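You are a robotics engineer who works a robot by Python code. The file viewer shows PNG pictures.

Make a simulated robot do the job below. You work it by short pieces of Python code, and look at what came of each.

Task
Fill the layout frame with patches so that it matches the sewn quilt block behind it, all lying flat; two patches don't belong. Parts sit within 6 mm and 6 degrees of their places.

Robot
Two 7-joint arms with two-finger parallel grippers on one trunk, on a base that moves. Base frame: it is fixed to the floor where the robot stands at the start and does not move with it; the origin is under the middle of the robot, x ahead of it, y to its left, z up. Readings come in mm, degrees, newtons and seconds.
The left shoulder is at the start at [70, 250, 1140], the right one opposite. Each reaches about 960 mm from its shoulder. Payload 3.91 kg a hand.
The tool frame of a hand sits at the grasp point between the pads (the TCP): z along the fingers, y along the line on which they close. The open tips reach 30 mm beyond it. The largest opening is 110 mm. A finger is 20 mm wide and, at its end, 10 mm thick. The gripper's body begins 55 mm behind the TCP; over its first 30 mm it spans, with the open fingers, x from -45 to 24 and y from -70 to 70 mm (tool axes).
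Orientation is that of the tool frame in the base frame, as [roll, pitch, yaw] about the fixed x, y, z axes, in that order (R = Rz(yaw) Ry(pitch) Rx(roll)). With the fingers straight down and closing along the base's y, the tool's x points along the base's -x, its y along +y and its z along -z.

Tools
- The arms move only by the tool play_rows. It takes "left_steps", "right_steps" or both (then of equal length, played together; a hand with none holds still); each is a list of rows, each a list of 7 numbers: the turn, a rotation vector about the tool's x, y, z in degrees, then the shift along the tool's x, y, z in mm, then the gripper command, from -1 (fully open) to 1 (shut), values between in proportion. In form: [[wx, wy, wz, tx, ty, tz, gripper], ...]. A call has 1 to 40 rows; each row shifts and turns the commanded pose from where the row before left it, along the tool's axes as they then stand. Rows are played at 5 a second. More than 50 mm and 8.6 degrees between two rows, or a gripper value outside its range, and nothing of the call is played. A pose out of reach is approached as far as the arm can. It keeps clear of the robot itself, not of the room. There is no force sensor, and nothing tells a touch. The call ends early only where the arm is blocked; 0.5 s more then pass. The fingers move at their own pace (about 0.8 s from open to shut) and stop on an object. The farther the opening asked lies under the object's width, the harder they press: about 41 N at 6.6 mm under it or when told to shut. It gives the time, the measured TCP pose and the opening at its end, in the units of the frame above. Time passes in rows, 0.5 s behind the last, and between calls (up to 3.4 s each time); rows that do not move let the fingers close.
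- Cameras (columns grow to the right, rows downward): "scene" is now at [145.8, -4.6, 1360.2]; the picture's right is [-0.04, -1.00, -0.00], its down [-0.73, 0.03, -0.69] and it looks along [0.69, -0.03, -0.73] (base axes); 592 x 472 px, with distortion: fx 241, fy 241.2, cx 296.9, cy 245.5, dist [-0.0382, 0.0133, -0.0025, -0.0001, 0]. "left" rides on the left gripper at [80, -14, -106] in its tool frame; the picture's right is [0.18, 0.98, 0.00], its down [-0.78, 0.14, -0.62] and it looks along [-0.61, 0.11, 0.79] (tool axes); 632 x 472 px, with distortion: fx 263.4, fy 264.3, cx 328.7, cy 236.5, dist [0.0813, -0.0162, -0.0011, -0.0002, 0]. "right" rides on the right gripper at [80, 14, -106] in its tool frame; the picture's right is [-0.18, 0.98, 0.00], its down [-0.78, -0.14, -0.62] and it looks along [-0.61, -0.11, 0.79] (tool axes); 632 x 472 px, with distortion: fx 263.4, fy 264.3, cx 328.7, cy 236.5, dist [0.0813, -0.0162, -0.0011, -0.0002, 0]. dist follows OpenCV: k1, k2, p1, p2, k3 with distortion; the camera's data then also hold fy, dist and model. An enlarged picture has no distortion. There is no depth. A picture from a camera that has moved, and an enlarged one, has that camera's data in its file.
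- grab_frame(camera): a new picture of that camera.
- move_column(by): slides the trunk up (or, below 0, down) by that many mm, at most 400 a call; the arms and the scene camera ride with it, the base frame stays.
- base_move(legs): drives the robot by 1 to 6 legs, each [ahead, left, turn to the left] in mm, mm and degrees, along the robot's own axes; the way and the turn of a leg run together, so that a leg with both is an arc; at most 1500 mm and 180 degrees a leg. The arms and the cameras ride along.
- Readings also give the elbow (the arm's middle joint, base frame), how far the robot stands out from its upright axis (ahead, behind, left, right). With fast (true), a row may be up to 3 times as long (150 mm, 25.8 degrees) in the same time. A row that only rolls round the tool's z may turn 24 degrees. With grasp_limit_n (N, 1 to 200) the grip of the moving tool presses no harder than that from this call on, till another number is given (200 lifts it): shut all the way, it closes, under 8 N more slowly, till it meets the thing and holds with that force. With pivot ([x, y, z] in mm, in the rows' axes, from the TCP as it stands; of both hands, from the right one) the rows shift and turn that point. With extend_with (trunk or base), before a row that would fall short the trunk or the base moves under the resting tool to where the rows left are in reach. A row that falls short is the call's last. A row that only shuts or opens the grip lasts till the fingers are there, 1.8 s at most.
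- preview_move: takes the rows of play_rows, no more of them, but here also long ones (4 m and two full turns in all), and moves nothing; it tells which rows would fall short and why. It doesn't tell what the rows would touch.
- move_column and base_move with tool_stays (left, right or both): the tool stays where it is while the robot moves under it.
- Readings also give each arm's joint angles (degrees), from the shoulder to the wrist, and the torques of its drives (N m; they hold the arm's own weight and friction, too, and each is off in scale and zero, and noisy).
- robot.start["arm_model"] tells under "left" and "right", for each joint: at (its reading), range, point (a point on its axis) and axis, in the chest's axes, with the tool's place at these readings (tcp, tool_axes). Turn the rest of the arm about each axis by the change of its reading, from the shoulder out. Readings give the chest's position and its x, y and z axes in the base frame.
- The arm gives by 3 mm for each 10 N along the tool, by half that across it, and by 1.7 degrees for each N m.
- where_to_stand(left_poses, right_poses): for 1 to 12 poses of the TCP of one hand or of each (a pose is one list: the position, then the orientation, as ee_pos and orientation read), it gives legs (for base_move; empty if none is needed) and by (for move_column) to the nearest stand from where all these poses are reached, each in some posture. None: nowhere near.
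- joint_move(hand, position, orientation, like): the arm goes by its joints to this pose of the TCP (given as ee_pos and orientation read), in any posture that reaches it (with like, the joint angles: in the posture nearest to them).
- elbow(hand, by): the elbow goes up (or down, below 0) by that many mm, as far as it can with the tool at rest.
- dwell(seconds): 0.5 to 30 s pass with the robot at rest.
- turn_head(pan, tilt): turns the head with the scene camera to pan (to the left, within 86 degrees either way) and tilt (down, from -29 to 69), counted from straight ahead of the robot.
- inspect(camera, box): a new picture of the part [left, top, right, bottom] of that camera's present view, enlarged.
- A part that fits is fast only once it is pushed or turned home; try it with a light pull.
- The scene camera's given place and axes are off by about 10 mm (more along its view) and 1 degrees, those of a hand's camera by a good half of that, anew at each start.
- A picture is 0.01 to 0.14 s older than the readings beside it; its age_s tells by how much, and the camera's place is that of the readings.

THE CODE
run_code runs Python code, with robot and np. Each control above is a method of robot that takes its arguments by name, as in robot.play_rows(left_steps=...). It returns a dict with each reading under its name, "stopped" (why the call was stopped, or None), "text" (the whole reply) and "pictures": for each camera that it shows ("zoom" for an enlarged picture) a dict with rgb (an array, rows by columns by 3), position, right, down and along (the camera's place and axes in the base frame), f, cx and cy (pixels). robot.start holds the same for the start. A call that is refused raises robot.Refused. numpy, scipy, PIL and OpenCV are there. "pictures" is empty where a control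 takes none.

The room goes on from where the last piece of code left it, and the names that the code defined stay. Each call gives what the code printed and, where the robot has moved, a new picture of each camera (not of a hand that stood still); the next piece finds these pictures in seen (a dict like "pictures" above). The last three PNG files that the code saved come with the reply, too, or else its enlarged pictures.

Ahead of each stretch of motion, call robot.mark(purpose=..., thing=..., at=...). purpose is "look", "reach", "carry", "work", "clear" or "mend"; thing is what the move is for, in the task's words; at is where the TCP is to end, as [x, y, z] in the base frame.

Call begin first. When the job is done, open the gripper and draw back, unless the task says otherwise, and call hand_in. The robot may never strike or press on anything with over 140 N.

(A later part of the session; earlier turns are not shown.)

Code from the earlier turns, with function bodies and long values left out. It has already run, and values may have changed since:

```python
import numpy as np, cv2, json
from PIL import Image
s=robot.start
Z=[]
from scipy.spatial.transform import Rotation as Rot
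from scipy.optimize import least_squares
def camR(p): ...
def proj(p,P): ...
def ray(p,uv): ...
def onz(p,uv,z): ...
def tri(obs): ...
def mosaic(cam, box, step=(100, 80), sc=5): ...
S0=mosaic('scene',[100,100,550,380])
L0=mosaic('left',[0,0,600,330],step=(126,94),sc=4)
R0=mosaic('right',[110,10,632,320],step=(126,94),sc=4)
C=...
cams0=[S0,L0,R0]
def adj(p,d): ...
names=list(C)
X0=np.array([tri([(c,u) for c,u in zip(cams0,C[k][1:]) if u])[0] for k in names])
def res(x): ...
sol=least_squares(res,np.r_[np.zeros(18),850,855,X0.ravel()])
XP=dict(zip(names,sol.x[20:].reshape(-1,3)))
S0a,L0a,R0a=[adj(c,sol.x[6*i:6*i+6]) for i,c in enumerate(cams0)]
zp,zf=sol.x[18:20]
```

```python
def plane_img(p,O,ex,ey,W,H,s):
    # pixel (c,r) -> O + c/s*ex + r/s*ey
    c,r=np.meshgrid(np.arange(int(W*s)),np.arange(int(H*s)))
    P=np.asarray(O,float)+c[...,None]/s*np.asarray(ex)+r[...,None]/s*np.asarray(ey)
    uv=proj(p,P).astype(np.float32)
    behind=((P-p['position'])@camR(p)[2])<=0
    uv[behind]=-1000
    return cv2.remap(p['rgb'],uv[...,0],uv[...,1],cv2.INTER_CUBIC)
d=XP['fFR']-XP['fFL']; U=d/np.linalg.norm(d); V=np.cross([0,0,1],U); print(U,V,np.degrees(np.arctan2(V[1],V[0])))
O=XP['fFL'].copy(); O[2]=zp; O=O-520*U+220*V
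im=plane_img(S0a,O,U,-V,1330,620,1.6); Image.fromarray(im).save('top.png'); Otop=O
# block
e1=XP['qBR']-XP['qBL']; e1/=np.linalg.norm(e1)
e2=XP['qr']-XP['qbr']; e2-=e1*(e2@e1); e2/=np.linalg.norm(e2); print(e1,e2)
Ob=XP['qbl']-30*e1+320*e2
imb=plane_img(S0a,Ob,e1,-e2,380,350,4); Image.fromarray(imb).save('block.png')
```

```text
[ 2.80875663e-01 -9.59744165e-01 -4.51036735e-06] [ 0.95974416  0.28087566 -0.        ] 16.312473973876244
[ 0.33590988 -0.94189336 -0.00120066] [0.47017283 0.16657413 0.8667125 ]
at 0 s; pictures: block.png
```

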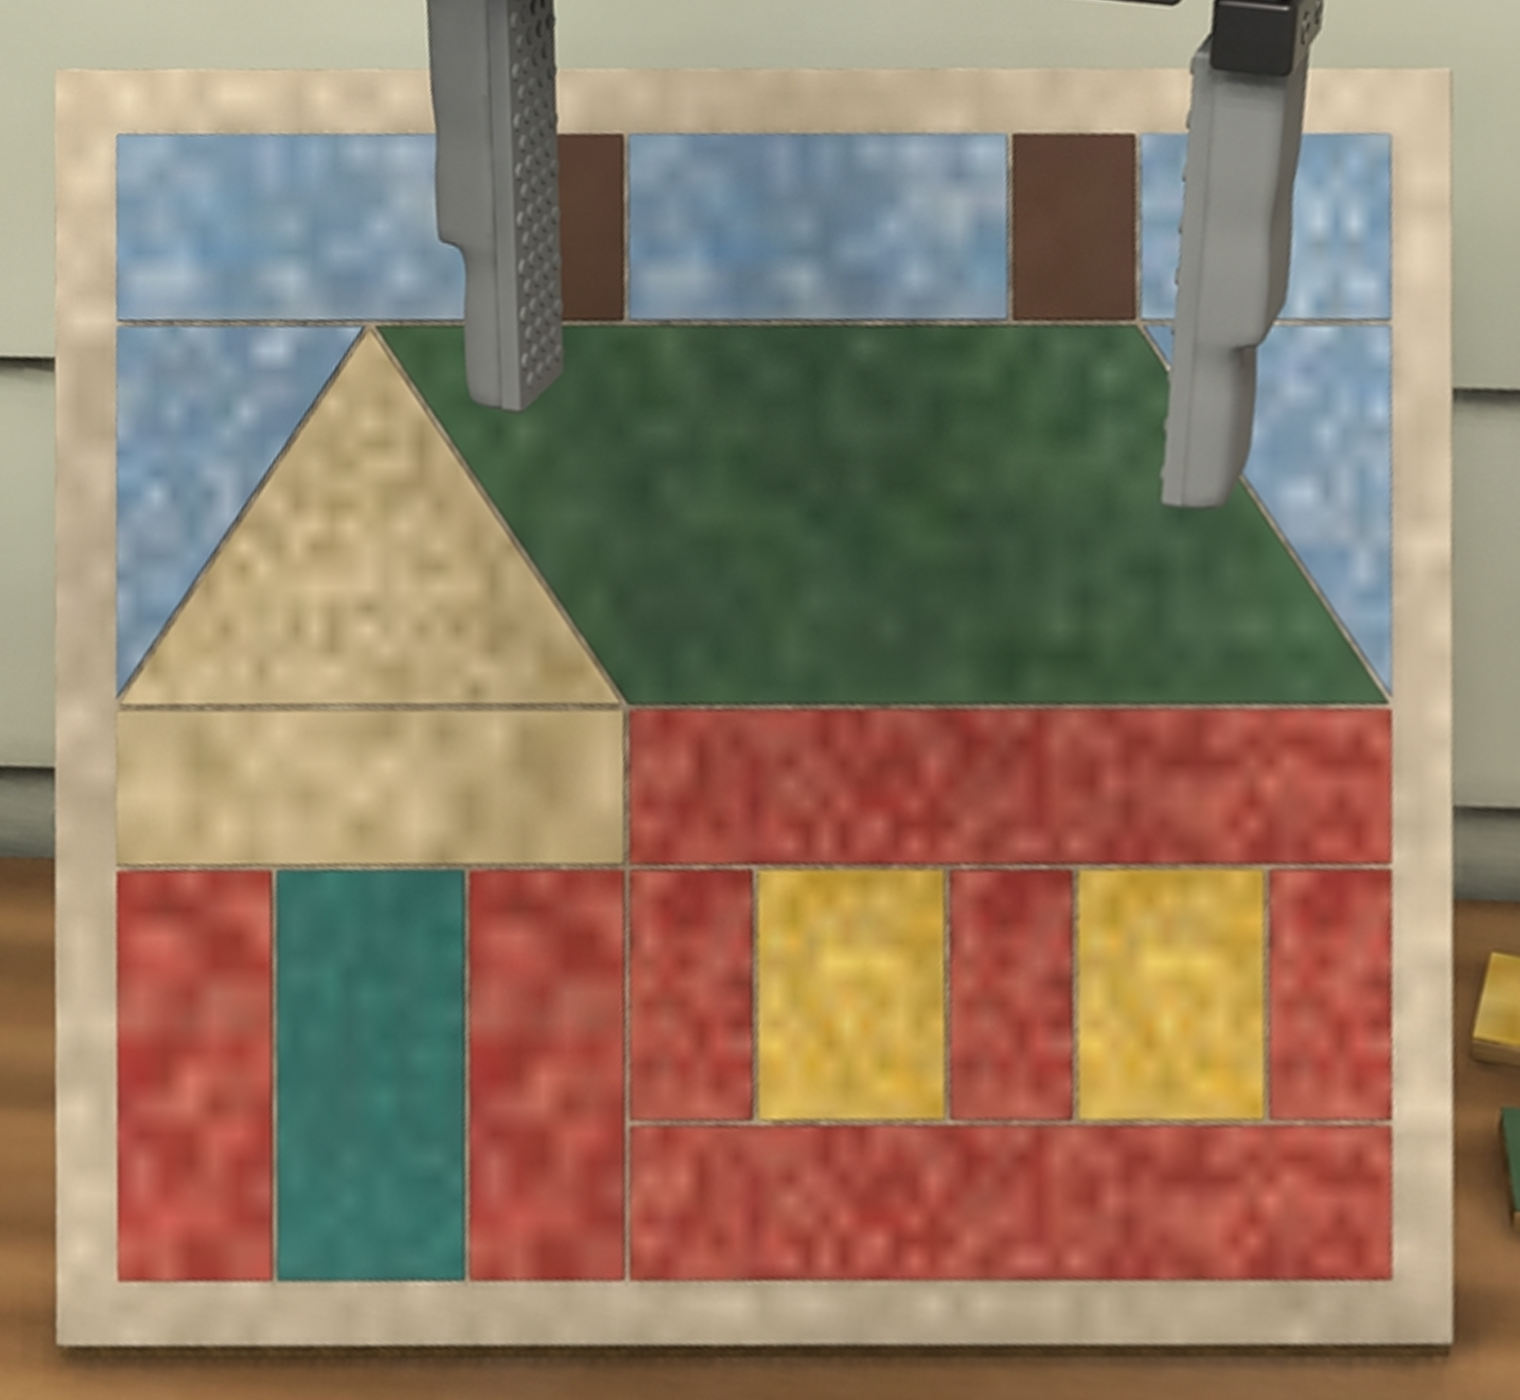

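View /workdir/runs/start0/top.png

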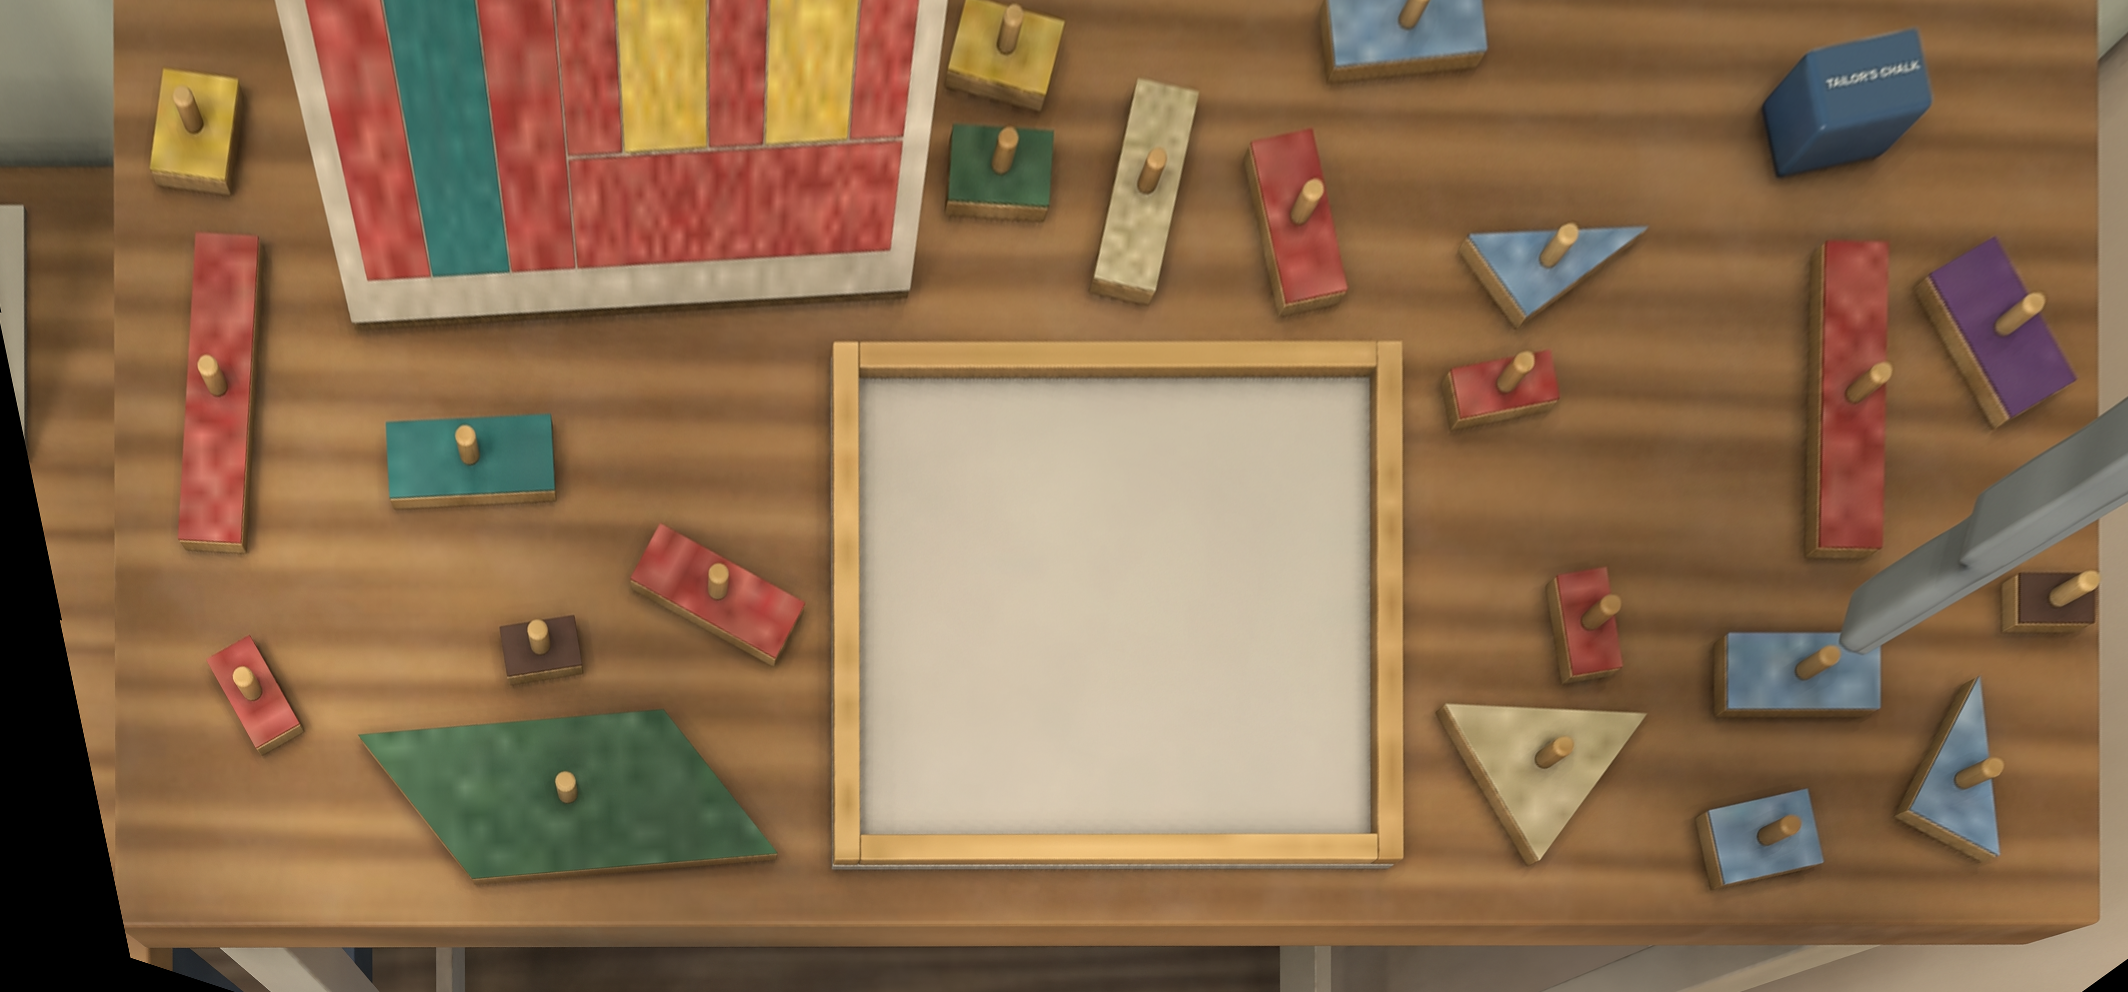

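```python
def bil(img,uv):
    uv=np.asarray(uv,np.float32); sh=uv.shape[:-1]
    m=uv.reshape(-1,sh[-1],2)
    return cv2.remap(img,m[...,0].copy(),m[...,1].copy(),cv2.INTER_LINEAR).reshape(sh+(3,))
def edge_pts(p,A,B,z,rng=2.0,n=None,trim=3.0,mode='first',thr=0.45):
    # A->B with the inside on the left (CCW); gives points on plane z of the first colour step from the inside
    A=np.asarray(A,float)[:2];B=np.asarray(B,float)[:2];L=np.linalg.norm(B-A);t=(B-A)/L;nrm=np.array([t[1],-t[0]])
    n=n or max(6,int(L/2)); s=np.linspace(trim,L-trim,n); o=np.arange(-rng,rng+1e-6,0.05)
    al=np.linspace(-.8,.8,5)
    P=A+ (s[:,None,None]+al[None,:,None])[...,None]*t+o[None,None,:,None]*nrm
    P=np.concatenate([P,np.full(P.shape[:-1]+(1,),z)],-1)
    uv=proj(p,P)
    if '_f' not in p: p['_f']=p['rgb'].astype(np.float32)
    I=bil(p['_f'],uv).mean(1)
    H,W=p['rgb'].shape[:2]
    ok=(uv[...,0]>2).all((1,2))&(uv[...,0]<W-3).all((1,2))&(uv[...,1]>2).all((1,2))&(uv[...,1]<H-3).all((1,2))
    from scipy.ndimage import gaussian_filter1d as gf
    pxmm=np.median(np.linalg.norm(uv[:,2,-1]-uv[:,2,0],axis=-1))/(2*rng)
    G=np.linalg.norm(gf(I,max(1,0.5/pxmm/0.05),axis=1,order=1,mode='nearest'),axis=-1)*20/pxmm
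    out=[]
    for i in range(n):
        if not ok[i]: continue
        g=G[i]; m=g.max()
        if m<4: continue
        pk=[j for j in range(2,len(g)-2) if g[j]>=g[j-1] and g[j]>g[j+1] and g[j]>thr*m]
        if not pk: continue
        j=pk[0] if mode=='first' else max(pk,key=lambda j:g[j])
        out.append(A+s[i]*t+o[j]*nrm)
    return np.array(out).reshape(-1,2)
def fitline(P):
    P=np.asarray(P); best=None; rs=np.random.RandomState(0)
    for _ in range(200):
        i,j=rs.choice(len(P),2,replace=False); d=P[j]-P[i]; d/=np.linalg.norm(d)+1e-9
        e=np.abs((P-P[i])@[d[1],-d[0]]); sc=np.minimum(e,.3).sum()
        if best is None or sc<best[0]: best=(sc,e<.3)
    Q=P[best[1]]; c=Q.mean(0); d=np.linalg.svd(Q-c)[2][0]
    return c,d,len(Q)/len(P)
def inter(l1,l2):
    t=np.linalg.solve(np.c_[l1[1],-l2[1]],l2[0]-l1[0]); return l1[0]+t[0]*l1[1]
def ccw(P):
    P=np.asarray(P,float); a=np.sum(P[:,0]*np.roll(P[:,1],-1)-P[:,1]*np.roll(P[:,0],-1)); return P if a>0 else P[::-1]
def fitpoly(p,P,z,rngs=(2.5,1.5)):
    P=ccw(np.asarray(P)[:,:2])
    for r in rngs:
        ls=[fitline(edge_pts(p,P[i],P[(i+1)%len(P)],z,rng=r)) for i in range(len(P))]
        P=np.array([inter(ls[i-1],ls[i]) for i in range(len(P))])
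    return P,[round(l[2],2) for l in ls]
def top2w(c): 
    c=np.asarray(c,float); return (Otop+c[:,0:1]/1.6*U-c[:,1:2]/1.6*V)[:,:2]
PX=dict(yelL=[(163,69),(240,77),(229,177),(152,169)],longL=[(195,233),(259,236),(243,544),(179,541)],smallL=[(209,659),(251,636),(300,724),(258,747)],
teal=[(387,422),(552,415),(555,491),(390,498)],brownL=[(500,627),(574,615),(582,666),(508,677)],medL=[(660,524),(804,602),(775,657),(631,579)],
green=[(359,735),(666,709),(777,854),(472,879)],yelB=[(963,-2),(1064,19),(1047,93),(948,70)],strip=[(1138,79),(1199,91),(1155,290),(1094,278)],
medB=[(1250,143),(1312,129),(1347,290),(1285,304)],triB=[(1468,235),(1648,226),(1524,316)],smallB=[(1450,372),(1549,350),(1559,398),(1460,420)],
longR=[(1826,242),(1888,242),(1882,548),(1819,547)],smallR=[(1557,574),(1606,567),(1622,667),(1573,675)],blueR=[(1728,633),(1880,633),(1880,709),(1728,709)],
brownR=[(2019,574),(2095,574),(2095,623),(2019,623)],gable=[(1446,704),(1647,714),(1539,861)],blueS=[(1708,811),(1808,789),(1823,862),(1724,885)],triR=[(1980,677),(1999,856),(1909,811)])
POLY={k:top2w(v) for k,v in PX.items()}
POLY['blueB']=onz(S0a,np.array([(1163,368),(1259,345),(1288,368),(1191,393)]),zp)[:,:2]
for k in POLY:
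    for nm,c in(('S',S0a),('L',L0a),('R',R0a)):
        if nm=='L' and k not in('yelL','longL','teal','medL'): continue
        if nm=='R' and k not in('gable','blueR','smallR'): continue
        try:
            P,q=fitpoly(c,POLY[k],zp)
        except Exception as e: print(k,'fail',e); continue
        if nm=='S': POLY[k]=P
        print(k,nm,P.mean(0).round(1),np.linalg.norm(np.roll(P,-1,0)-P,axis=1).round(2),q)
print('walls',[(round((X-XP['fFL'])@U),round((X-XP['fFL'])@V)) for X in onz(S0a,np.array([(1745,1140),(1978,1440),(1645,1215),(1618,1178),(1682,1198)]),0)])
```

```text
yelL S [793.4 506.1] [47.42 63.42 47.44 63.04] [0.96, 1.0, 1.0, 1.0]
yelL L [792.6 504.4] [47.41 63.28 47.39 63.14] [0.87, 1.0, 1.0, 1.0]
longL S [639.8 445.6] [ 39.03 191.54  38.98 191.47] [0.79, 1.0, 1.0, 1.0]
longL L [639.  444.3] [ 39.22 191.78  39.12 191.29] [0.89, 1.0, 1.0, 1.0]
smallL S [463.6 371.5] [31.33 63.29 31.17 63.35] [0.73, 1.0, 0.93, 1.0]
teal S [642.6 282.2] [103.48  48.04 103.23  48.09] [0.86, 1.0, 1.0, 1.0]
teal L [642.  281.2] [103.49  47.37 103.37  47.31] [1.0, 1.0, 1.0, 1.0]
brownL S [541.2 206.8] [47.35 32.01 47.03 32.01] [0.96, 0.87, 0.87, 0.93]
medL S [605.7 109.8] [104.55  38.77 103.12  38.64] [0.87, 0.58, 1.0, 1.0]
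medL L [604.8 109.4] [103.4   39.36 103.25  39.27] [0.73, 1.0, 1.0, 1.0]
green S [457.1 164.3] [191.56 114.79 192.3  115.41] [0.6, 0.82, 0.97, 0.98]
yelB S [983.4  32.7] [63.32 47.29 63.17 47.21] [0.74, 1.0, 0.61, 1.0]
strip S [924.2 -75.9] [ 39.39 127.48  39.25 127.35] [0.79, 1.0, 1.0, 1.0]
medB S [ 933.1 -173.1] [ 38.29 102.64  38.92 102.93] [1.0, 0.88, 0.95, 0.78]
triB S [ 950.4 -330.2] [ 94.11 113.21  63.27] [0.94, 0.94, 0.94]
smallB S [ 867.8 -326.5] [62.59 31.94 62.75 30.91] [0.58, 1.0, 0.55, 1.0]
longR S [ 923.2 -537.4] [ 38.67 190.05  38.5  191.07] [0.79, 0.9, 0.95, 0.98]
smallR S [ 740.7 -418.5] [30.95 62.84 30.58 62.29] [0.53, 0.96, 1.0, 0.81]
smallR R [ 740.3 -418.3] [31.5  63.84 31.43 63.68] [0.73, 1.0, 1.0, 0.74]
blueR S [ 748.3 -555.8] [95.19 47.16 95.14 47.23] [0.98, 0.87, 0.93, 1.0]
blueR R [ 748.8 -556.1] [95.87 47.48 95.72 47.35] [1.0, 1.0, 1.0, 1.0]
brownR S [ 836.1 -694.3] [48.36 31.59 48.09 31.86] [0.96, 0.71, 0.79, 1.0]
gable S [ 649.4 -415.2] [114.03 126.62 114.25] [1.0, 1.0, 0.93]
gable R [ 649.3 -414.9] [114.77 127.49 114.54] [1.0, 1.0, 0.68]
blueS S [ 642.1 -562.1] [63.19 47.44 63.02 47.38] [1.0, 1.0, 1.0, 1.0]
triR S [ 710.6 -670.5] [ 62.7  113.13  94.02] [0.87, 0.88, 1.0]
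blueB S [1068.9 -203.6] [95.19 47.33 95.19 47.56] [1.0, 1.0, 0.94, 0.87]
walls [(914, -287), (914, -619), (744, -325), (742, -279), (797, -322)]
at 0 s; pictures: none, as the robot has not moved
```

```python
a=robot.inspect(camera='scene',box=[110,0,290,160])['pictures']['zoom']; Image.fromarray(a['rgb']).save('a.png')
b=robot.inspect(camera='scene',box=[440,20,592,220])['pictures']['zoom']; Image.fromarray(b['rgb']).save('b.png')
c=robot.inspect(camera='scene',box=[180,330,420,472])['pictures']['zoom']; Image.fromarray(c['rgb']).save('c.png')
print(a['f'],b['f'],a['cx'],a['cy'])
FL=XP['fFL'][:2].copy()
def uvof(P): 
    P=np.asarray(P,float)[...,:2]-FL; return np.stack([P@U[:2],P@V[:2]],-1)
def xyof(q): 
    q=np.asarray(q,float); return FL+q[...,0:1]*U[:2]+q[...,1:2]*V[:2]
for k,P in POLY.items(): print(k,uvof(P.mean(0)).round(1))
def pose(xy,z,psi): return [float(xy[0]),float(xy[1]),float(z),180.,0.,float((180+psi+180)%360-180)]
TH=16.31
lp=[pose(POLY[k].mean(0),868,TH+60) for k in('yelL','green','smallL','longL')]+[pose(xyof([240,-284]),868,TH+30)]
rp=[pose(POLY[k].mean(0),868,TH-90) for k in('yelB','blueB','brownR','triR','gable')]+[pose(xyof([80,-180]),868,TH-30),pose(xyof([320,-232]),868,TH-30)]
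r=robot.where_to_stand(left_poses=lp,right_poses=rp); print(r['text'])
```

```text
698.3 561.2 582.8 724.1
yelL [-399.   142.8]
longL [-384.1  -21.7]
smallL [-362.5 -211.6]
teal [-226.5  -64.9]
brownL [-182.6 -183.4]
medL [ -71.4 -148.7]
green [-165.4 -276. ]
yelB [108.6 192.1]
strip [196.3 104.9]
medB [292.  86.]
triB [447.7  58.5]
smallB [420.9 -19.7]
longR [639.  -25.8]
smallR [ 473.6 -167.5]
blueR [ 607.4 -198.8]
brownR [ 765.1 -153.5]
gable [ 444.7 -254.2]
blueS [ 583.7 -302.5]
triR [ 706.9 -267.2]
blueB [359.5 207.8]
legs: [[450.0, -75.0, 0.0]]
by: 200.0
at 0 s; pictures: scene, a.png, b.png, c.png
```

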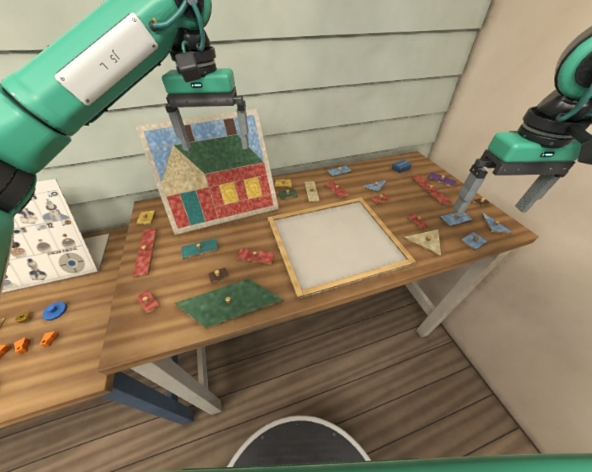

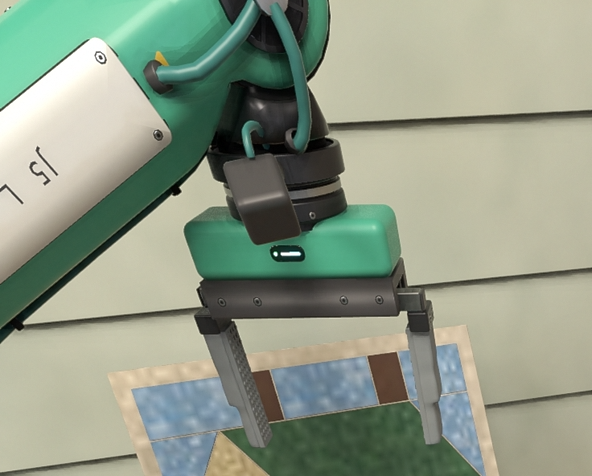

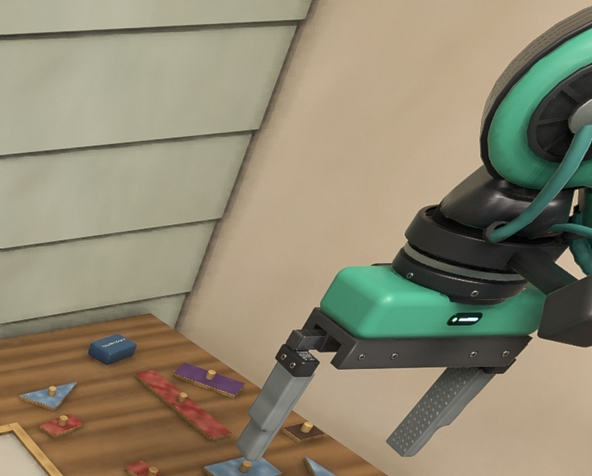

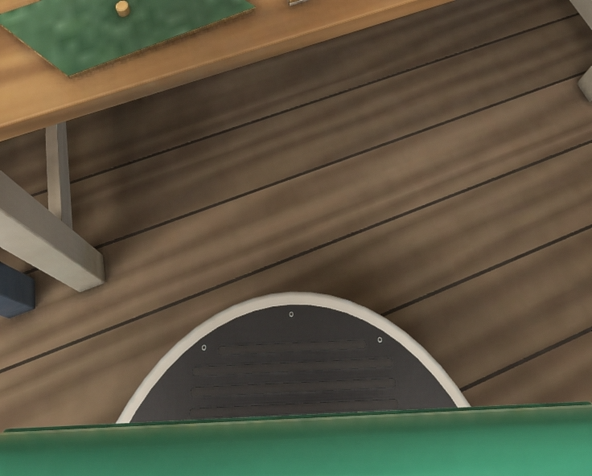

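```python
AM=robot.start['arm_model']
def fk(h,q):
    m=AM[h]; R=np.eye(3); t=np.zeros(3); pts=[];axs=[]
    for i in range(7):
        a=np.array(m['axis'][i]);a=a/np.linalg.norm(a);p=np.array(m['point'][i])
        pts.append(R@p+t);axs.append(R@a)
        Ri=Rot.from_rotvec(a*np.radians(q[i]-m['at'][i])).as_matrix()
        t=R@(p-Ri@p)+t; R=R@Ri
    T=np.array(m['tool_axes']).T; u_,_,v_=np.linalg.svd(T)
    return R@np.array(m['tcp'])+t,R@(u_@v_),np.array(pts),np.array(axs)
def ik(h,p,R,q0,it=60,k=0.05):
    q=np.array(q0,float); rg=np.array(AM[h]['range']); 
    for n in range(it):
        P,Q,pts,axs=fk(h,q)
        e=np.r_[(p-P)/200,Rot.from_matrix(R@Q.T).as_rotvec()]
        J=np.vstack([np.cross(axs,P-pts).T/200,axs.T])
        Jp=J.T@np.linalg.inv(J@J.T+1e-4*np.eye(6))
        lo=q-rg[:,0];hi=rg[:,1]-q
        g=np.exp(-lo/10)-np.exp(-hi/10)
        dq=np.degrees(Jp@e)+(np.eye(7)-Jp@J)@g*(3 if n<it-10 else 0)
        dq*=min(1,10/np.abs(dq).max()); q=np.clip(q+dq,rg[:,0],rg[:,1])
    P,Q,pts,axs=fk(h,q)
    return q,np.linalg.norm(P-p),np.degrees(np.linalg.norm(Rot.from_matrix(R@Q.T).as_rotvec())),pts
def Rdown(psi): return Rot.from_euler('xyz',[180,0,180+psi],degrees=True).as_matrix()
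CELL=dict(medL=[(0,0),(40,0),(40,104),(0,104)],teal=[(40,0),(88,0),(88,104),(40,104)],medB=[(88,0),(128,0),(128,104),(88,104)],
longL=[(128,0),(320,0),(320,40),(128,40)],smallL=[(128,40),(160,40),(160,104),(128,104)],yelL=[(160,40),(208,40),(208,104),(160,104)],
smallB=[(208,40),(240,40),(240,104),(208,104)],yelB=[(240,40),(288,40),(288,104),(240,104)],smallR=[(288,40),(320,40),(320,104),(288,104)],
strip=[(0,104),(128,104),(128,144),(0,144)],longR=[(128,104),(320,104),(320,144),(128,144)],gable=[(0,144),(128,144),(64,240)],
green=[(128,144),(320,144),(256,240),(64,240)],triB=[(0,144),(64,240),(0,240)],triR=[(320,144),(320,240),(256,240)],
blueB=[(0,240),(96,240),(96,288),(0,288)],brownL=[(96,240),(128,240),(128,288),(96,288)],blueR=[(128,240),(224,240),(224,288),(128,288)],
brownR=[(224,240),(256,240),(256,288),(224,288)],blueS=[(256,240),(320,240),(320,288),(256,288)])
CELL={k:np.array(v,float) for k,v in CELL.items()}
def align(A,B):
    # rigid 2D fits of polygon A onto B for every cyclic shift: (rms, angle)
    out=[]
    for s_ in range(len(A)):
        a=np.roll(A,-s_,0); a=a-a.mean(0); b=B-B.mean(0)
        th=np.arctan2(np.sum(a[:,0]*b[:,1]-a[:,1]*b[:,0]),np.sum(a*b)); c,sn=np.cos(th),np.sin(th)
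        out.append((np.sqrt(np.mean(np.sum((a@np.array([[c,sn],[-sn,c]])-b)**2,1))),np.degrees(th),s_))
    return sorted(out)
TURN={}
for k in CELL:
    al=[a for a in align(uvof(POLY[k]),CELL[k]) if a[0]<3]; TURN[k]=[round(a[1],1) for a in al]; print(k,TURN[k],round(al[0][0],2))
HAND={k:('left' if k in('medL','teal','longL','smallL','yelL','green','brownL') else 'right') for k in CELL}
def test(u0,v0,zc,verbose=True):
    for k in CELL:
        h=HAND[k]; s_=k.ljust(7)+h[0]
        for q in(uvof(POLY[k].mean(0)),CELL[k].mean(0)+[16,-304]):
            p=np.array([q[1]-v0-5.6,-(q[0]-u0),868-zc]); psi=120 if h=='left' else -120
            q0=np.array(AM[h]['at']); q0[6]=0
            qq,e,ea,pts=ik(h,p,Rdown(psi),q0)
            lo=(psi-(qq[6]+172),psi+(172-qq[6])) if h=='left' else (psi-(172-qq[6]),psi+(qq[6]+172))
            s_+=f' | e{e:.0f} q{qq[:6].round().astype(int)} psi({lo[0]:.0f},{lo[1]:.0f}) ez{pts[3][2]+zc:.0f}'
        print(s_)
test(70,-610,1190)
print(uvof(onz(robot.start['pictures']['scene'],np.array([(220,408.),(213,414),(190,418)]),0)))
```

```text
medL [np.float64(118.6), np.float64(-61.4)] 0.9
teal [np.float64(-92.8), np.float64(87.2)] 0.34
medB [np.float64(-12.3), np.float64(167.7)] 0.95
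longL [np.float64(-86.7), np.float64(93.3)] 0.56
smallL [np.float64(-29.4), np.float64(150.6)] 0.51
yelL [np.float64(7.8), np.float64(-172.2)] 0.5
smallB [np.float64(78.8), np.float64(-101.2)] 0.78
yelB [np.float64(-75.5), np.float64(104.5)] 0.53
smallR [np.float64(170.8), np.float64(-9.2)] 0.96
strip [np.float64(102.4), np.float64(-77.6)] 0.46
longR [np.float64(91.2), np.float64(-88.8)] 1.04
gable [np.float64(-177.4)] 0.75
green [np.float64(175.3), np.float64(-4.7)] 0.27
triB [np.float64(-126.3)] 1.0
triR [np.float64(-152.7)] 1.09
blueB [np.float64(-6.0), np.float64(174.0)] 0.5
brownL [np.float64(-99.0), np.float64(81.0)] 0.43
blueR [np.float64(-0.0), np.float64(180.0)] 0.58
brownR [np.float64(-89.9), np.float64(90.1)] 0.22
blueS [np.float64(167.6), np.float64(-12.4)] 0.54
medL   l | e0 q[  69   41  -88  119 -109   88] psi(-70,274) ez1079 | e0 q[  70   25  -95  126 -112   90] psi(-95,249) ez1065
teal   l | e0 q[  68   55  -81  106 -105   84] psi(-43,301) ez1101 | e0 q[  72   17  -96  122 -111   90] psi(-97,247) ez1067
medB   r | e0 q[  71   32  -79   74 -105   87] psi(-312,32) ez1084 | e0 q[  68   28  -93  129 -113   92] psi(-252,92) ez1053
longL  l | e0 q[  67   64  -79   90 -100   81] psi(-19,325) ez1118 | e0 q[  73   -7  -98  103 -108   89] psi(-104,240) ez1071
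smallL l | e0 q[  59   85  -81  124 -105   74] psi(-33,311) ez1166 | e0 q[  73    6  -96  110 -108   89] psi(-97,247) ez1073
yelL   l | e0 q[  74   38  -78   45 -100   83] psi(3,347) ez1108 | e0 q[  73    0  -96  104 -107   88] psi(-97,247) ez1075
smallB r | e0 q[  65   56  -76   96 -104   85] psi(-313,31) ez1095 | e0 q[  63   49  -86  133 -114   90] psi(-268,76) ez1065
yelB   r | e1 q[  79  -12  -78    8 -106   81] psi(-332,12) ez1120 | e0 q[  61   56  -84  134 -114   89] psi(-274,70) ez1075
smallR r | e0 q[  58   77  -76  119 -105   78] psi(-309,35) ez1139 | e0 q[  59   63  -82  135 -113   86] psi(-280,64) ez1090
strip  r | e0 q[  73   20  -80   66 -106   87] psi(-308,36) ez1084 | e0 q[  70   22  -90  114 -110   91] psi(-260,84) ez1061
longR  r | e0 q[ 63  68 -73  79 -98  80] psi(-342,2) ez1122 | e0 q[  65   47  -84  125 -111   89] psi(-274,70) ez1070
gable  r | e0 q[  54   84  -79  134 -110   75] psi(-300,44) ez1159 | e0 q[  70   21  -88  106 -109   90] psi(-267,77) ez1066
green  l | e0 q[  60   62  -87  141 -117   86] psi(-72,272) ez1091 | e0 q[  74    0  -92   86 -105   87] psi(-79,265) ez1083
triB   r | e0 q[  68   48  -75   78 -103   85] psi(-324,20) ez1093 | e0 q[  72   15  -88   97 -108   89] psi(-270,74) ez1069
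triR   r | e0 q[ 59 103 -86 107 -91  63] psi(-347,-3) ez1228 | e0 q[  65   52  -80  112 -108   87] psi(-293,51) ez1084
blueB  r | e0 q[  77   15  -75   26 -105   83] psi(-342,2) ez1106 | e0 q[  72   16  -86   89 -107   89] psi(-279,65) ez1073
brownL l | e0 q[  64   60  -84  127 -110   85] psi(-60,284) ez1097 | e0 q[  74    9  -89   83 -105   87] psi(-67,277) ez1085
blueR  r | e0 q[ 57  91 -79 112 -98  70] psi(-330,14) ez1188 | e0 q[  70   33  -83   99 -107   89] psi(-287,57) ez1073
brownR r | e0 q[ 59  87 -78  83 -89  72] psi(-357,-13) ez1174 | e0 q[  68   41  -81  101 -107   88] psi(-292,52) ez1077
blueS  r | e0 q[  56  104  -86  127 -102   62] psi(-325,19) ez1235 | e0 q[  67   46  -79  102 -106   87] psi(-297,47) ez1082
[[-375.78310209 -306.95861571]
 [-410.32128162 -321.46410754]
 [-515.1222588  -304.47162773]]
at 0 s; pictures: none, as the robot has not moved
```

```python
def test2(u0,v0,zc,dh):
    c,s_=np.cos(np.radians(dh)),np.sin(np.radians(dh)); rows=[]
    for k in CELL:
        h=HAND[k]
        for nm,q in(('pick',uvof(POLY[k].mean(0))),('place',CELL[k].mean(0)+[16,-304])):
          for z in (868,915):
            f,l=q[1]-v0,-(q[0]-u0)
            p=np.array([c*f+s_*l-5.6,-s_*f+c*l,z-zc]); psi=120 if h=='left' else -120
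            q0=np.array(AM[h]['at']); q0[6]=0
            qq,e,ea,pts=ik(h,p,Rdown(psi),q0,it=30)
            if qq[3]>134 or qq[3]<35 or e>1 or abs(qq[5])>105 or qq[1]<-12: rows.append(f'{k} {nm} z{z} e{e:.0f} {qq[:6].round().astype(int)}')
    print((u0,v0,zc,dh)); print('\n'.join(rows))
test2(70,-610,1140,4); test2(70,-610,1190,4)
```

```text
(70, -610, 1140, 4)
medB place z915 e0 [ 76  32 -84 135 -99  98]
smallB place z868 e0 [  65   54  -80  139 -107   94]
smallB place z915 e0 [ 71  54 -77 140 -99  97]
yelB pick z868 e0 [  80    4  -78   35 -105   88]
yelB place z868 e0 [  63   62  -78  140 -107   92]
yelB place z915 e0 [ 69  62 -75 141 -99  95]
smallR place z868 e0 [  62   69  -77  140 -106   89]
smallR place z915 e0 [ 67  70 -73 142 -98  93]
gable pick z868 e0 [  58   93  -77  139 -103   77]
gable pick z915 e0 [ 63  95 -72 140 -95  83]
green pick z868 e0 [  67   57  -83  141 -107   92]
green pick z915 e0 [ 72  57 -79 143 -99  95]
(70, -610, 1190, 4)
smallB place z868 e0 [  59   54  -83  136 -115   90]
smallB place z915 e0 [  65   54  -81  139 -108   94]
yelB pick z868 e0 [  76    2  -78   30 -107   84]
yelB pick z915 e0 [  79    4  -78   34 -105   88]
yelB place z868 e0 [  58   61  -82  137 -115   88]
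yelB place z915 e0 [  63   62  -79  140 -107   92]
smallR place z868 e0 [  56   68  -80  137 -114   84]
smallR place z915 e0 [  61   69  -77  140 -107   89]
gable pick z868 e0 [  54   90  -81  136 -110   71]
gable pick z915 e0 [  58   93  -77  139 -103   76]
green pick z868 e0 [  61   57  -87  139 -116   88]
green pick z915 e0 [  66   57  -83  141 -108   92]
at 0 s; pictures: none, as the robot has not moved
```

```python
test2(70,-620,1140,3)
tgt=xyof([70,-620]); th=np.radians(TH+3)
Vm=np.array([[np.sin(th),-(1-np.cos(th))],[1-np.cos(th),np.sin(th)]])/th
leg=np.linalg.solve(Vm,tgt); print(tgt,leg)
Rz=np.array([[np.cos(th),-np.sin(th)],[np.sin(th),np.cos(th)]])
robot.mark(purpose='reach',thing='patches and layout frame',at=[*(tgt+Rz@[641.4,153.4]),1162.5])
r=robot.base_move(legs=[[float(leg[0]),float(leg[1]),TH+3]]); print(r['text']); last=r
```

```text
(70, -620, 1140, 3)
smallB place z868 e0 [  66   52  -80  136 -107   94]
smallB place z915 e0 [ 72  52 -78 138 -99  97]
yelB pick z868 e0 [  81   -1  -77   24 -105   87]
yelB pick z915 e0 [  84    0  -77   27 -104   91]
yelB place z868 e0 [  64   60  -78  138 -106   92]
yelB place z915 e0 [ 70  60 -75 139 -98  96]
smallR place z868 e0 [  63   67  -77  138 -106   90]
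smallR place z915 e0 [ 68  68 -74 139 -98  94]
gable pick z868 e0 [  59   90  -76  137 -102   78]
gable pick z915 e0 [ 64  92 -72 138 -95  84]
green pick z868 e0 [  67   58  -82  141 -107   92]
green pick z915 e0 [ 72  58 -79 142 -98  95]
blueB pick z868 e0 [  79   22  -74   33 -105   88]
[ 193.09408637 -158.29772932] [ 164.58791413 -189.33511875]
time_s: 1.9
left_ee_pos: [748.3, 202.8, 1163.7]
left_orientation: [180.0, 0.0, -160.6]
left_grip_width: 110.3
left_joint angles: [98.2, 27.7, -69.7, 80.8, -86.3, 114.8, -124.7]
left_joint torques: [26.09, -4.56, 10.28, 0.54, -0.2, -0.18, 0.24]
left_elbow: [459.6, 383.8, 1200.5]
right_ee_pos: [768.5, -338.6, 1112.0]
right_orientation: [-180.0, 0.0, -160.8]
right_grip_width: 110.2
right_joint angles: [87.2, 65.5, -60.1, 114.2, -79.3, 115.2, -129.3]
right_joint torques: [14.33, 0.71, 7.68, -2.35, 0.04, 0.01, -0.12]
right_elbow: [634.3, -646.6, 1140.1]
trunk travel left (down, up): [-575.0, 365.0]
robot x, y, heading: [195.7, -154.6, 19.2]
stands out: [695.0, 290.0, 504.0, 688.0]
chest position: [198.2, -154.5, 1139.4]
chest axes: [[0.9441, 0.3297, -0.0025], [-0.3297, 0.9441, -0.0003], [0.0023, 0.0012, 1.0]]
head pan, tilt: [-2.2, 46.5]
at 2 s; pictures: scene, right, left
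```

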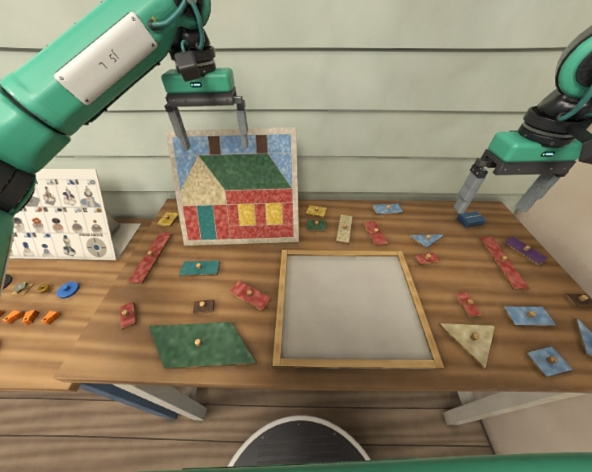

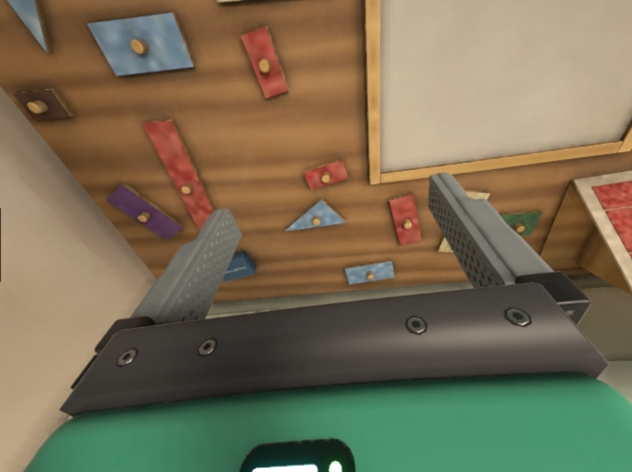

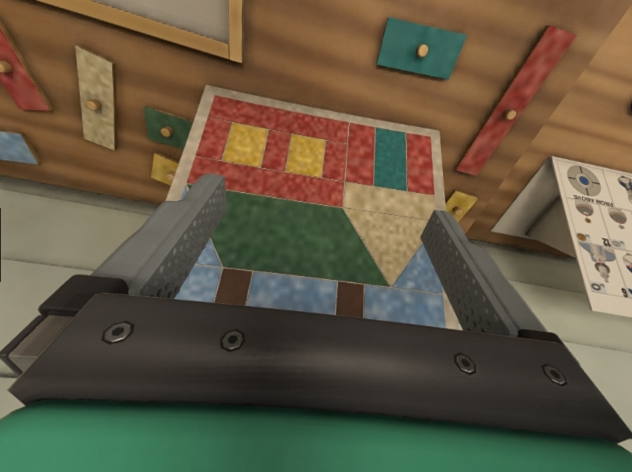

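```python
S1=mosaic('scene',[105,120,592,390])
L1=mosaic('left',[0,0,600,330],step=(126,94),sc=4)
R1=mosaic('right',[0,0,632,310],step=(126,94),sc=4)
def adjc(p,d):
    # correction in the camera's own axes: shift (mm) and turn (deg)
    R=camR(p); q={k:v for k,v in p.items()}
    q['position']=p['position']+np.asarray(d[:3])@R
    q['right'],q['down'],q['along']=Rot.from_rotvec(np.radians(d[3:6])).as_matrix().T@R
    return q
MNT={}
for i,(n,c) in enumerate(zip(('scene','left','right'),cams0)):
    d=sol.x[6*i:6*i+6]; R=camR(c); MNT[n]=np.r_[R@d[:3],R@d[3:]]
def draw(p,polys,col=(0,255,255),img=None):
    img=p['rgb'].copy() if img is None else img
    for P in polys:
        if (((P-p['position'])@camR(p)[2])<10).any(): continue
        cv2.polylines(img,[np.round(proj(p,P)*16).astype(np.int32)],True,col,1,cv2.LINE_AA,4)
    return img
def z3(P,z): P=np.asarray(P,float); return np.c_[P[:,:2],np.full(len(P),z)]
fo=xyof([(0,0),(0,-320),(352,-320),(352,0)]); fi=xyof([(16,-16),(16,-304),(336,-304),(336,-16)])
for n,c,m in(('S1',S1,'scene'),('L1',L1,'left'),('R1',R1,'right')):
    Image.fromarray(draw(adjc(c,MNT[m]),[z3(P,zp) for P in POLY.values()]+[z3(fo,zf),z3(fi,zf)])).save(n+'.png')
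```

```text
at 2 s; pictures: none, as the robot has not moved
```

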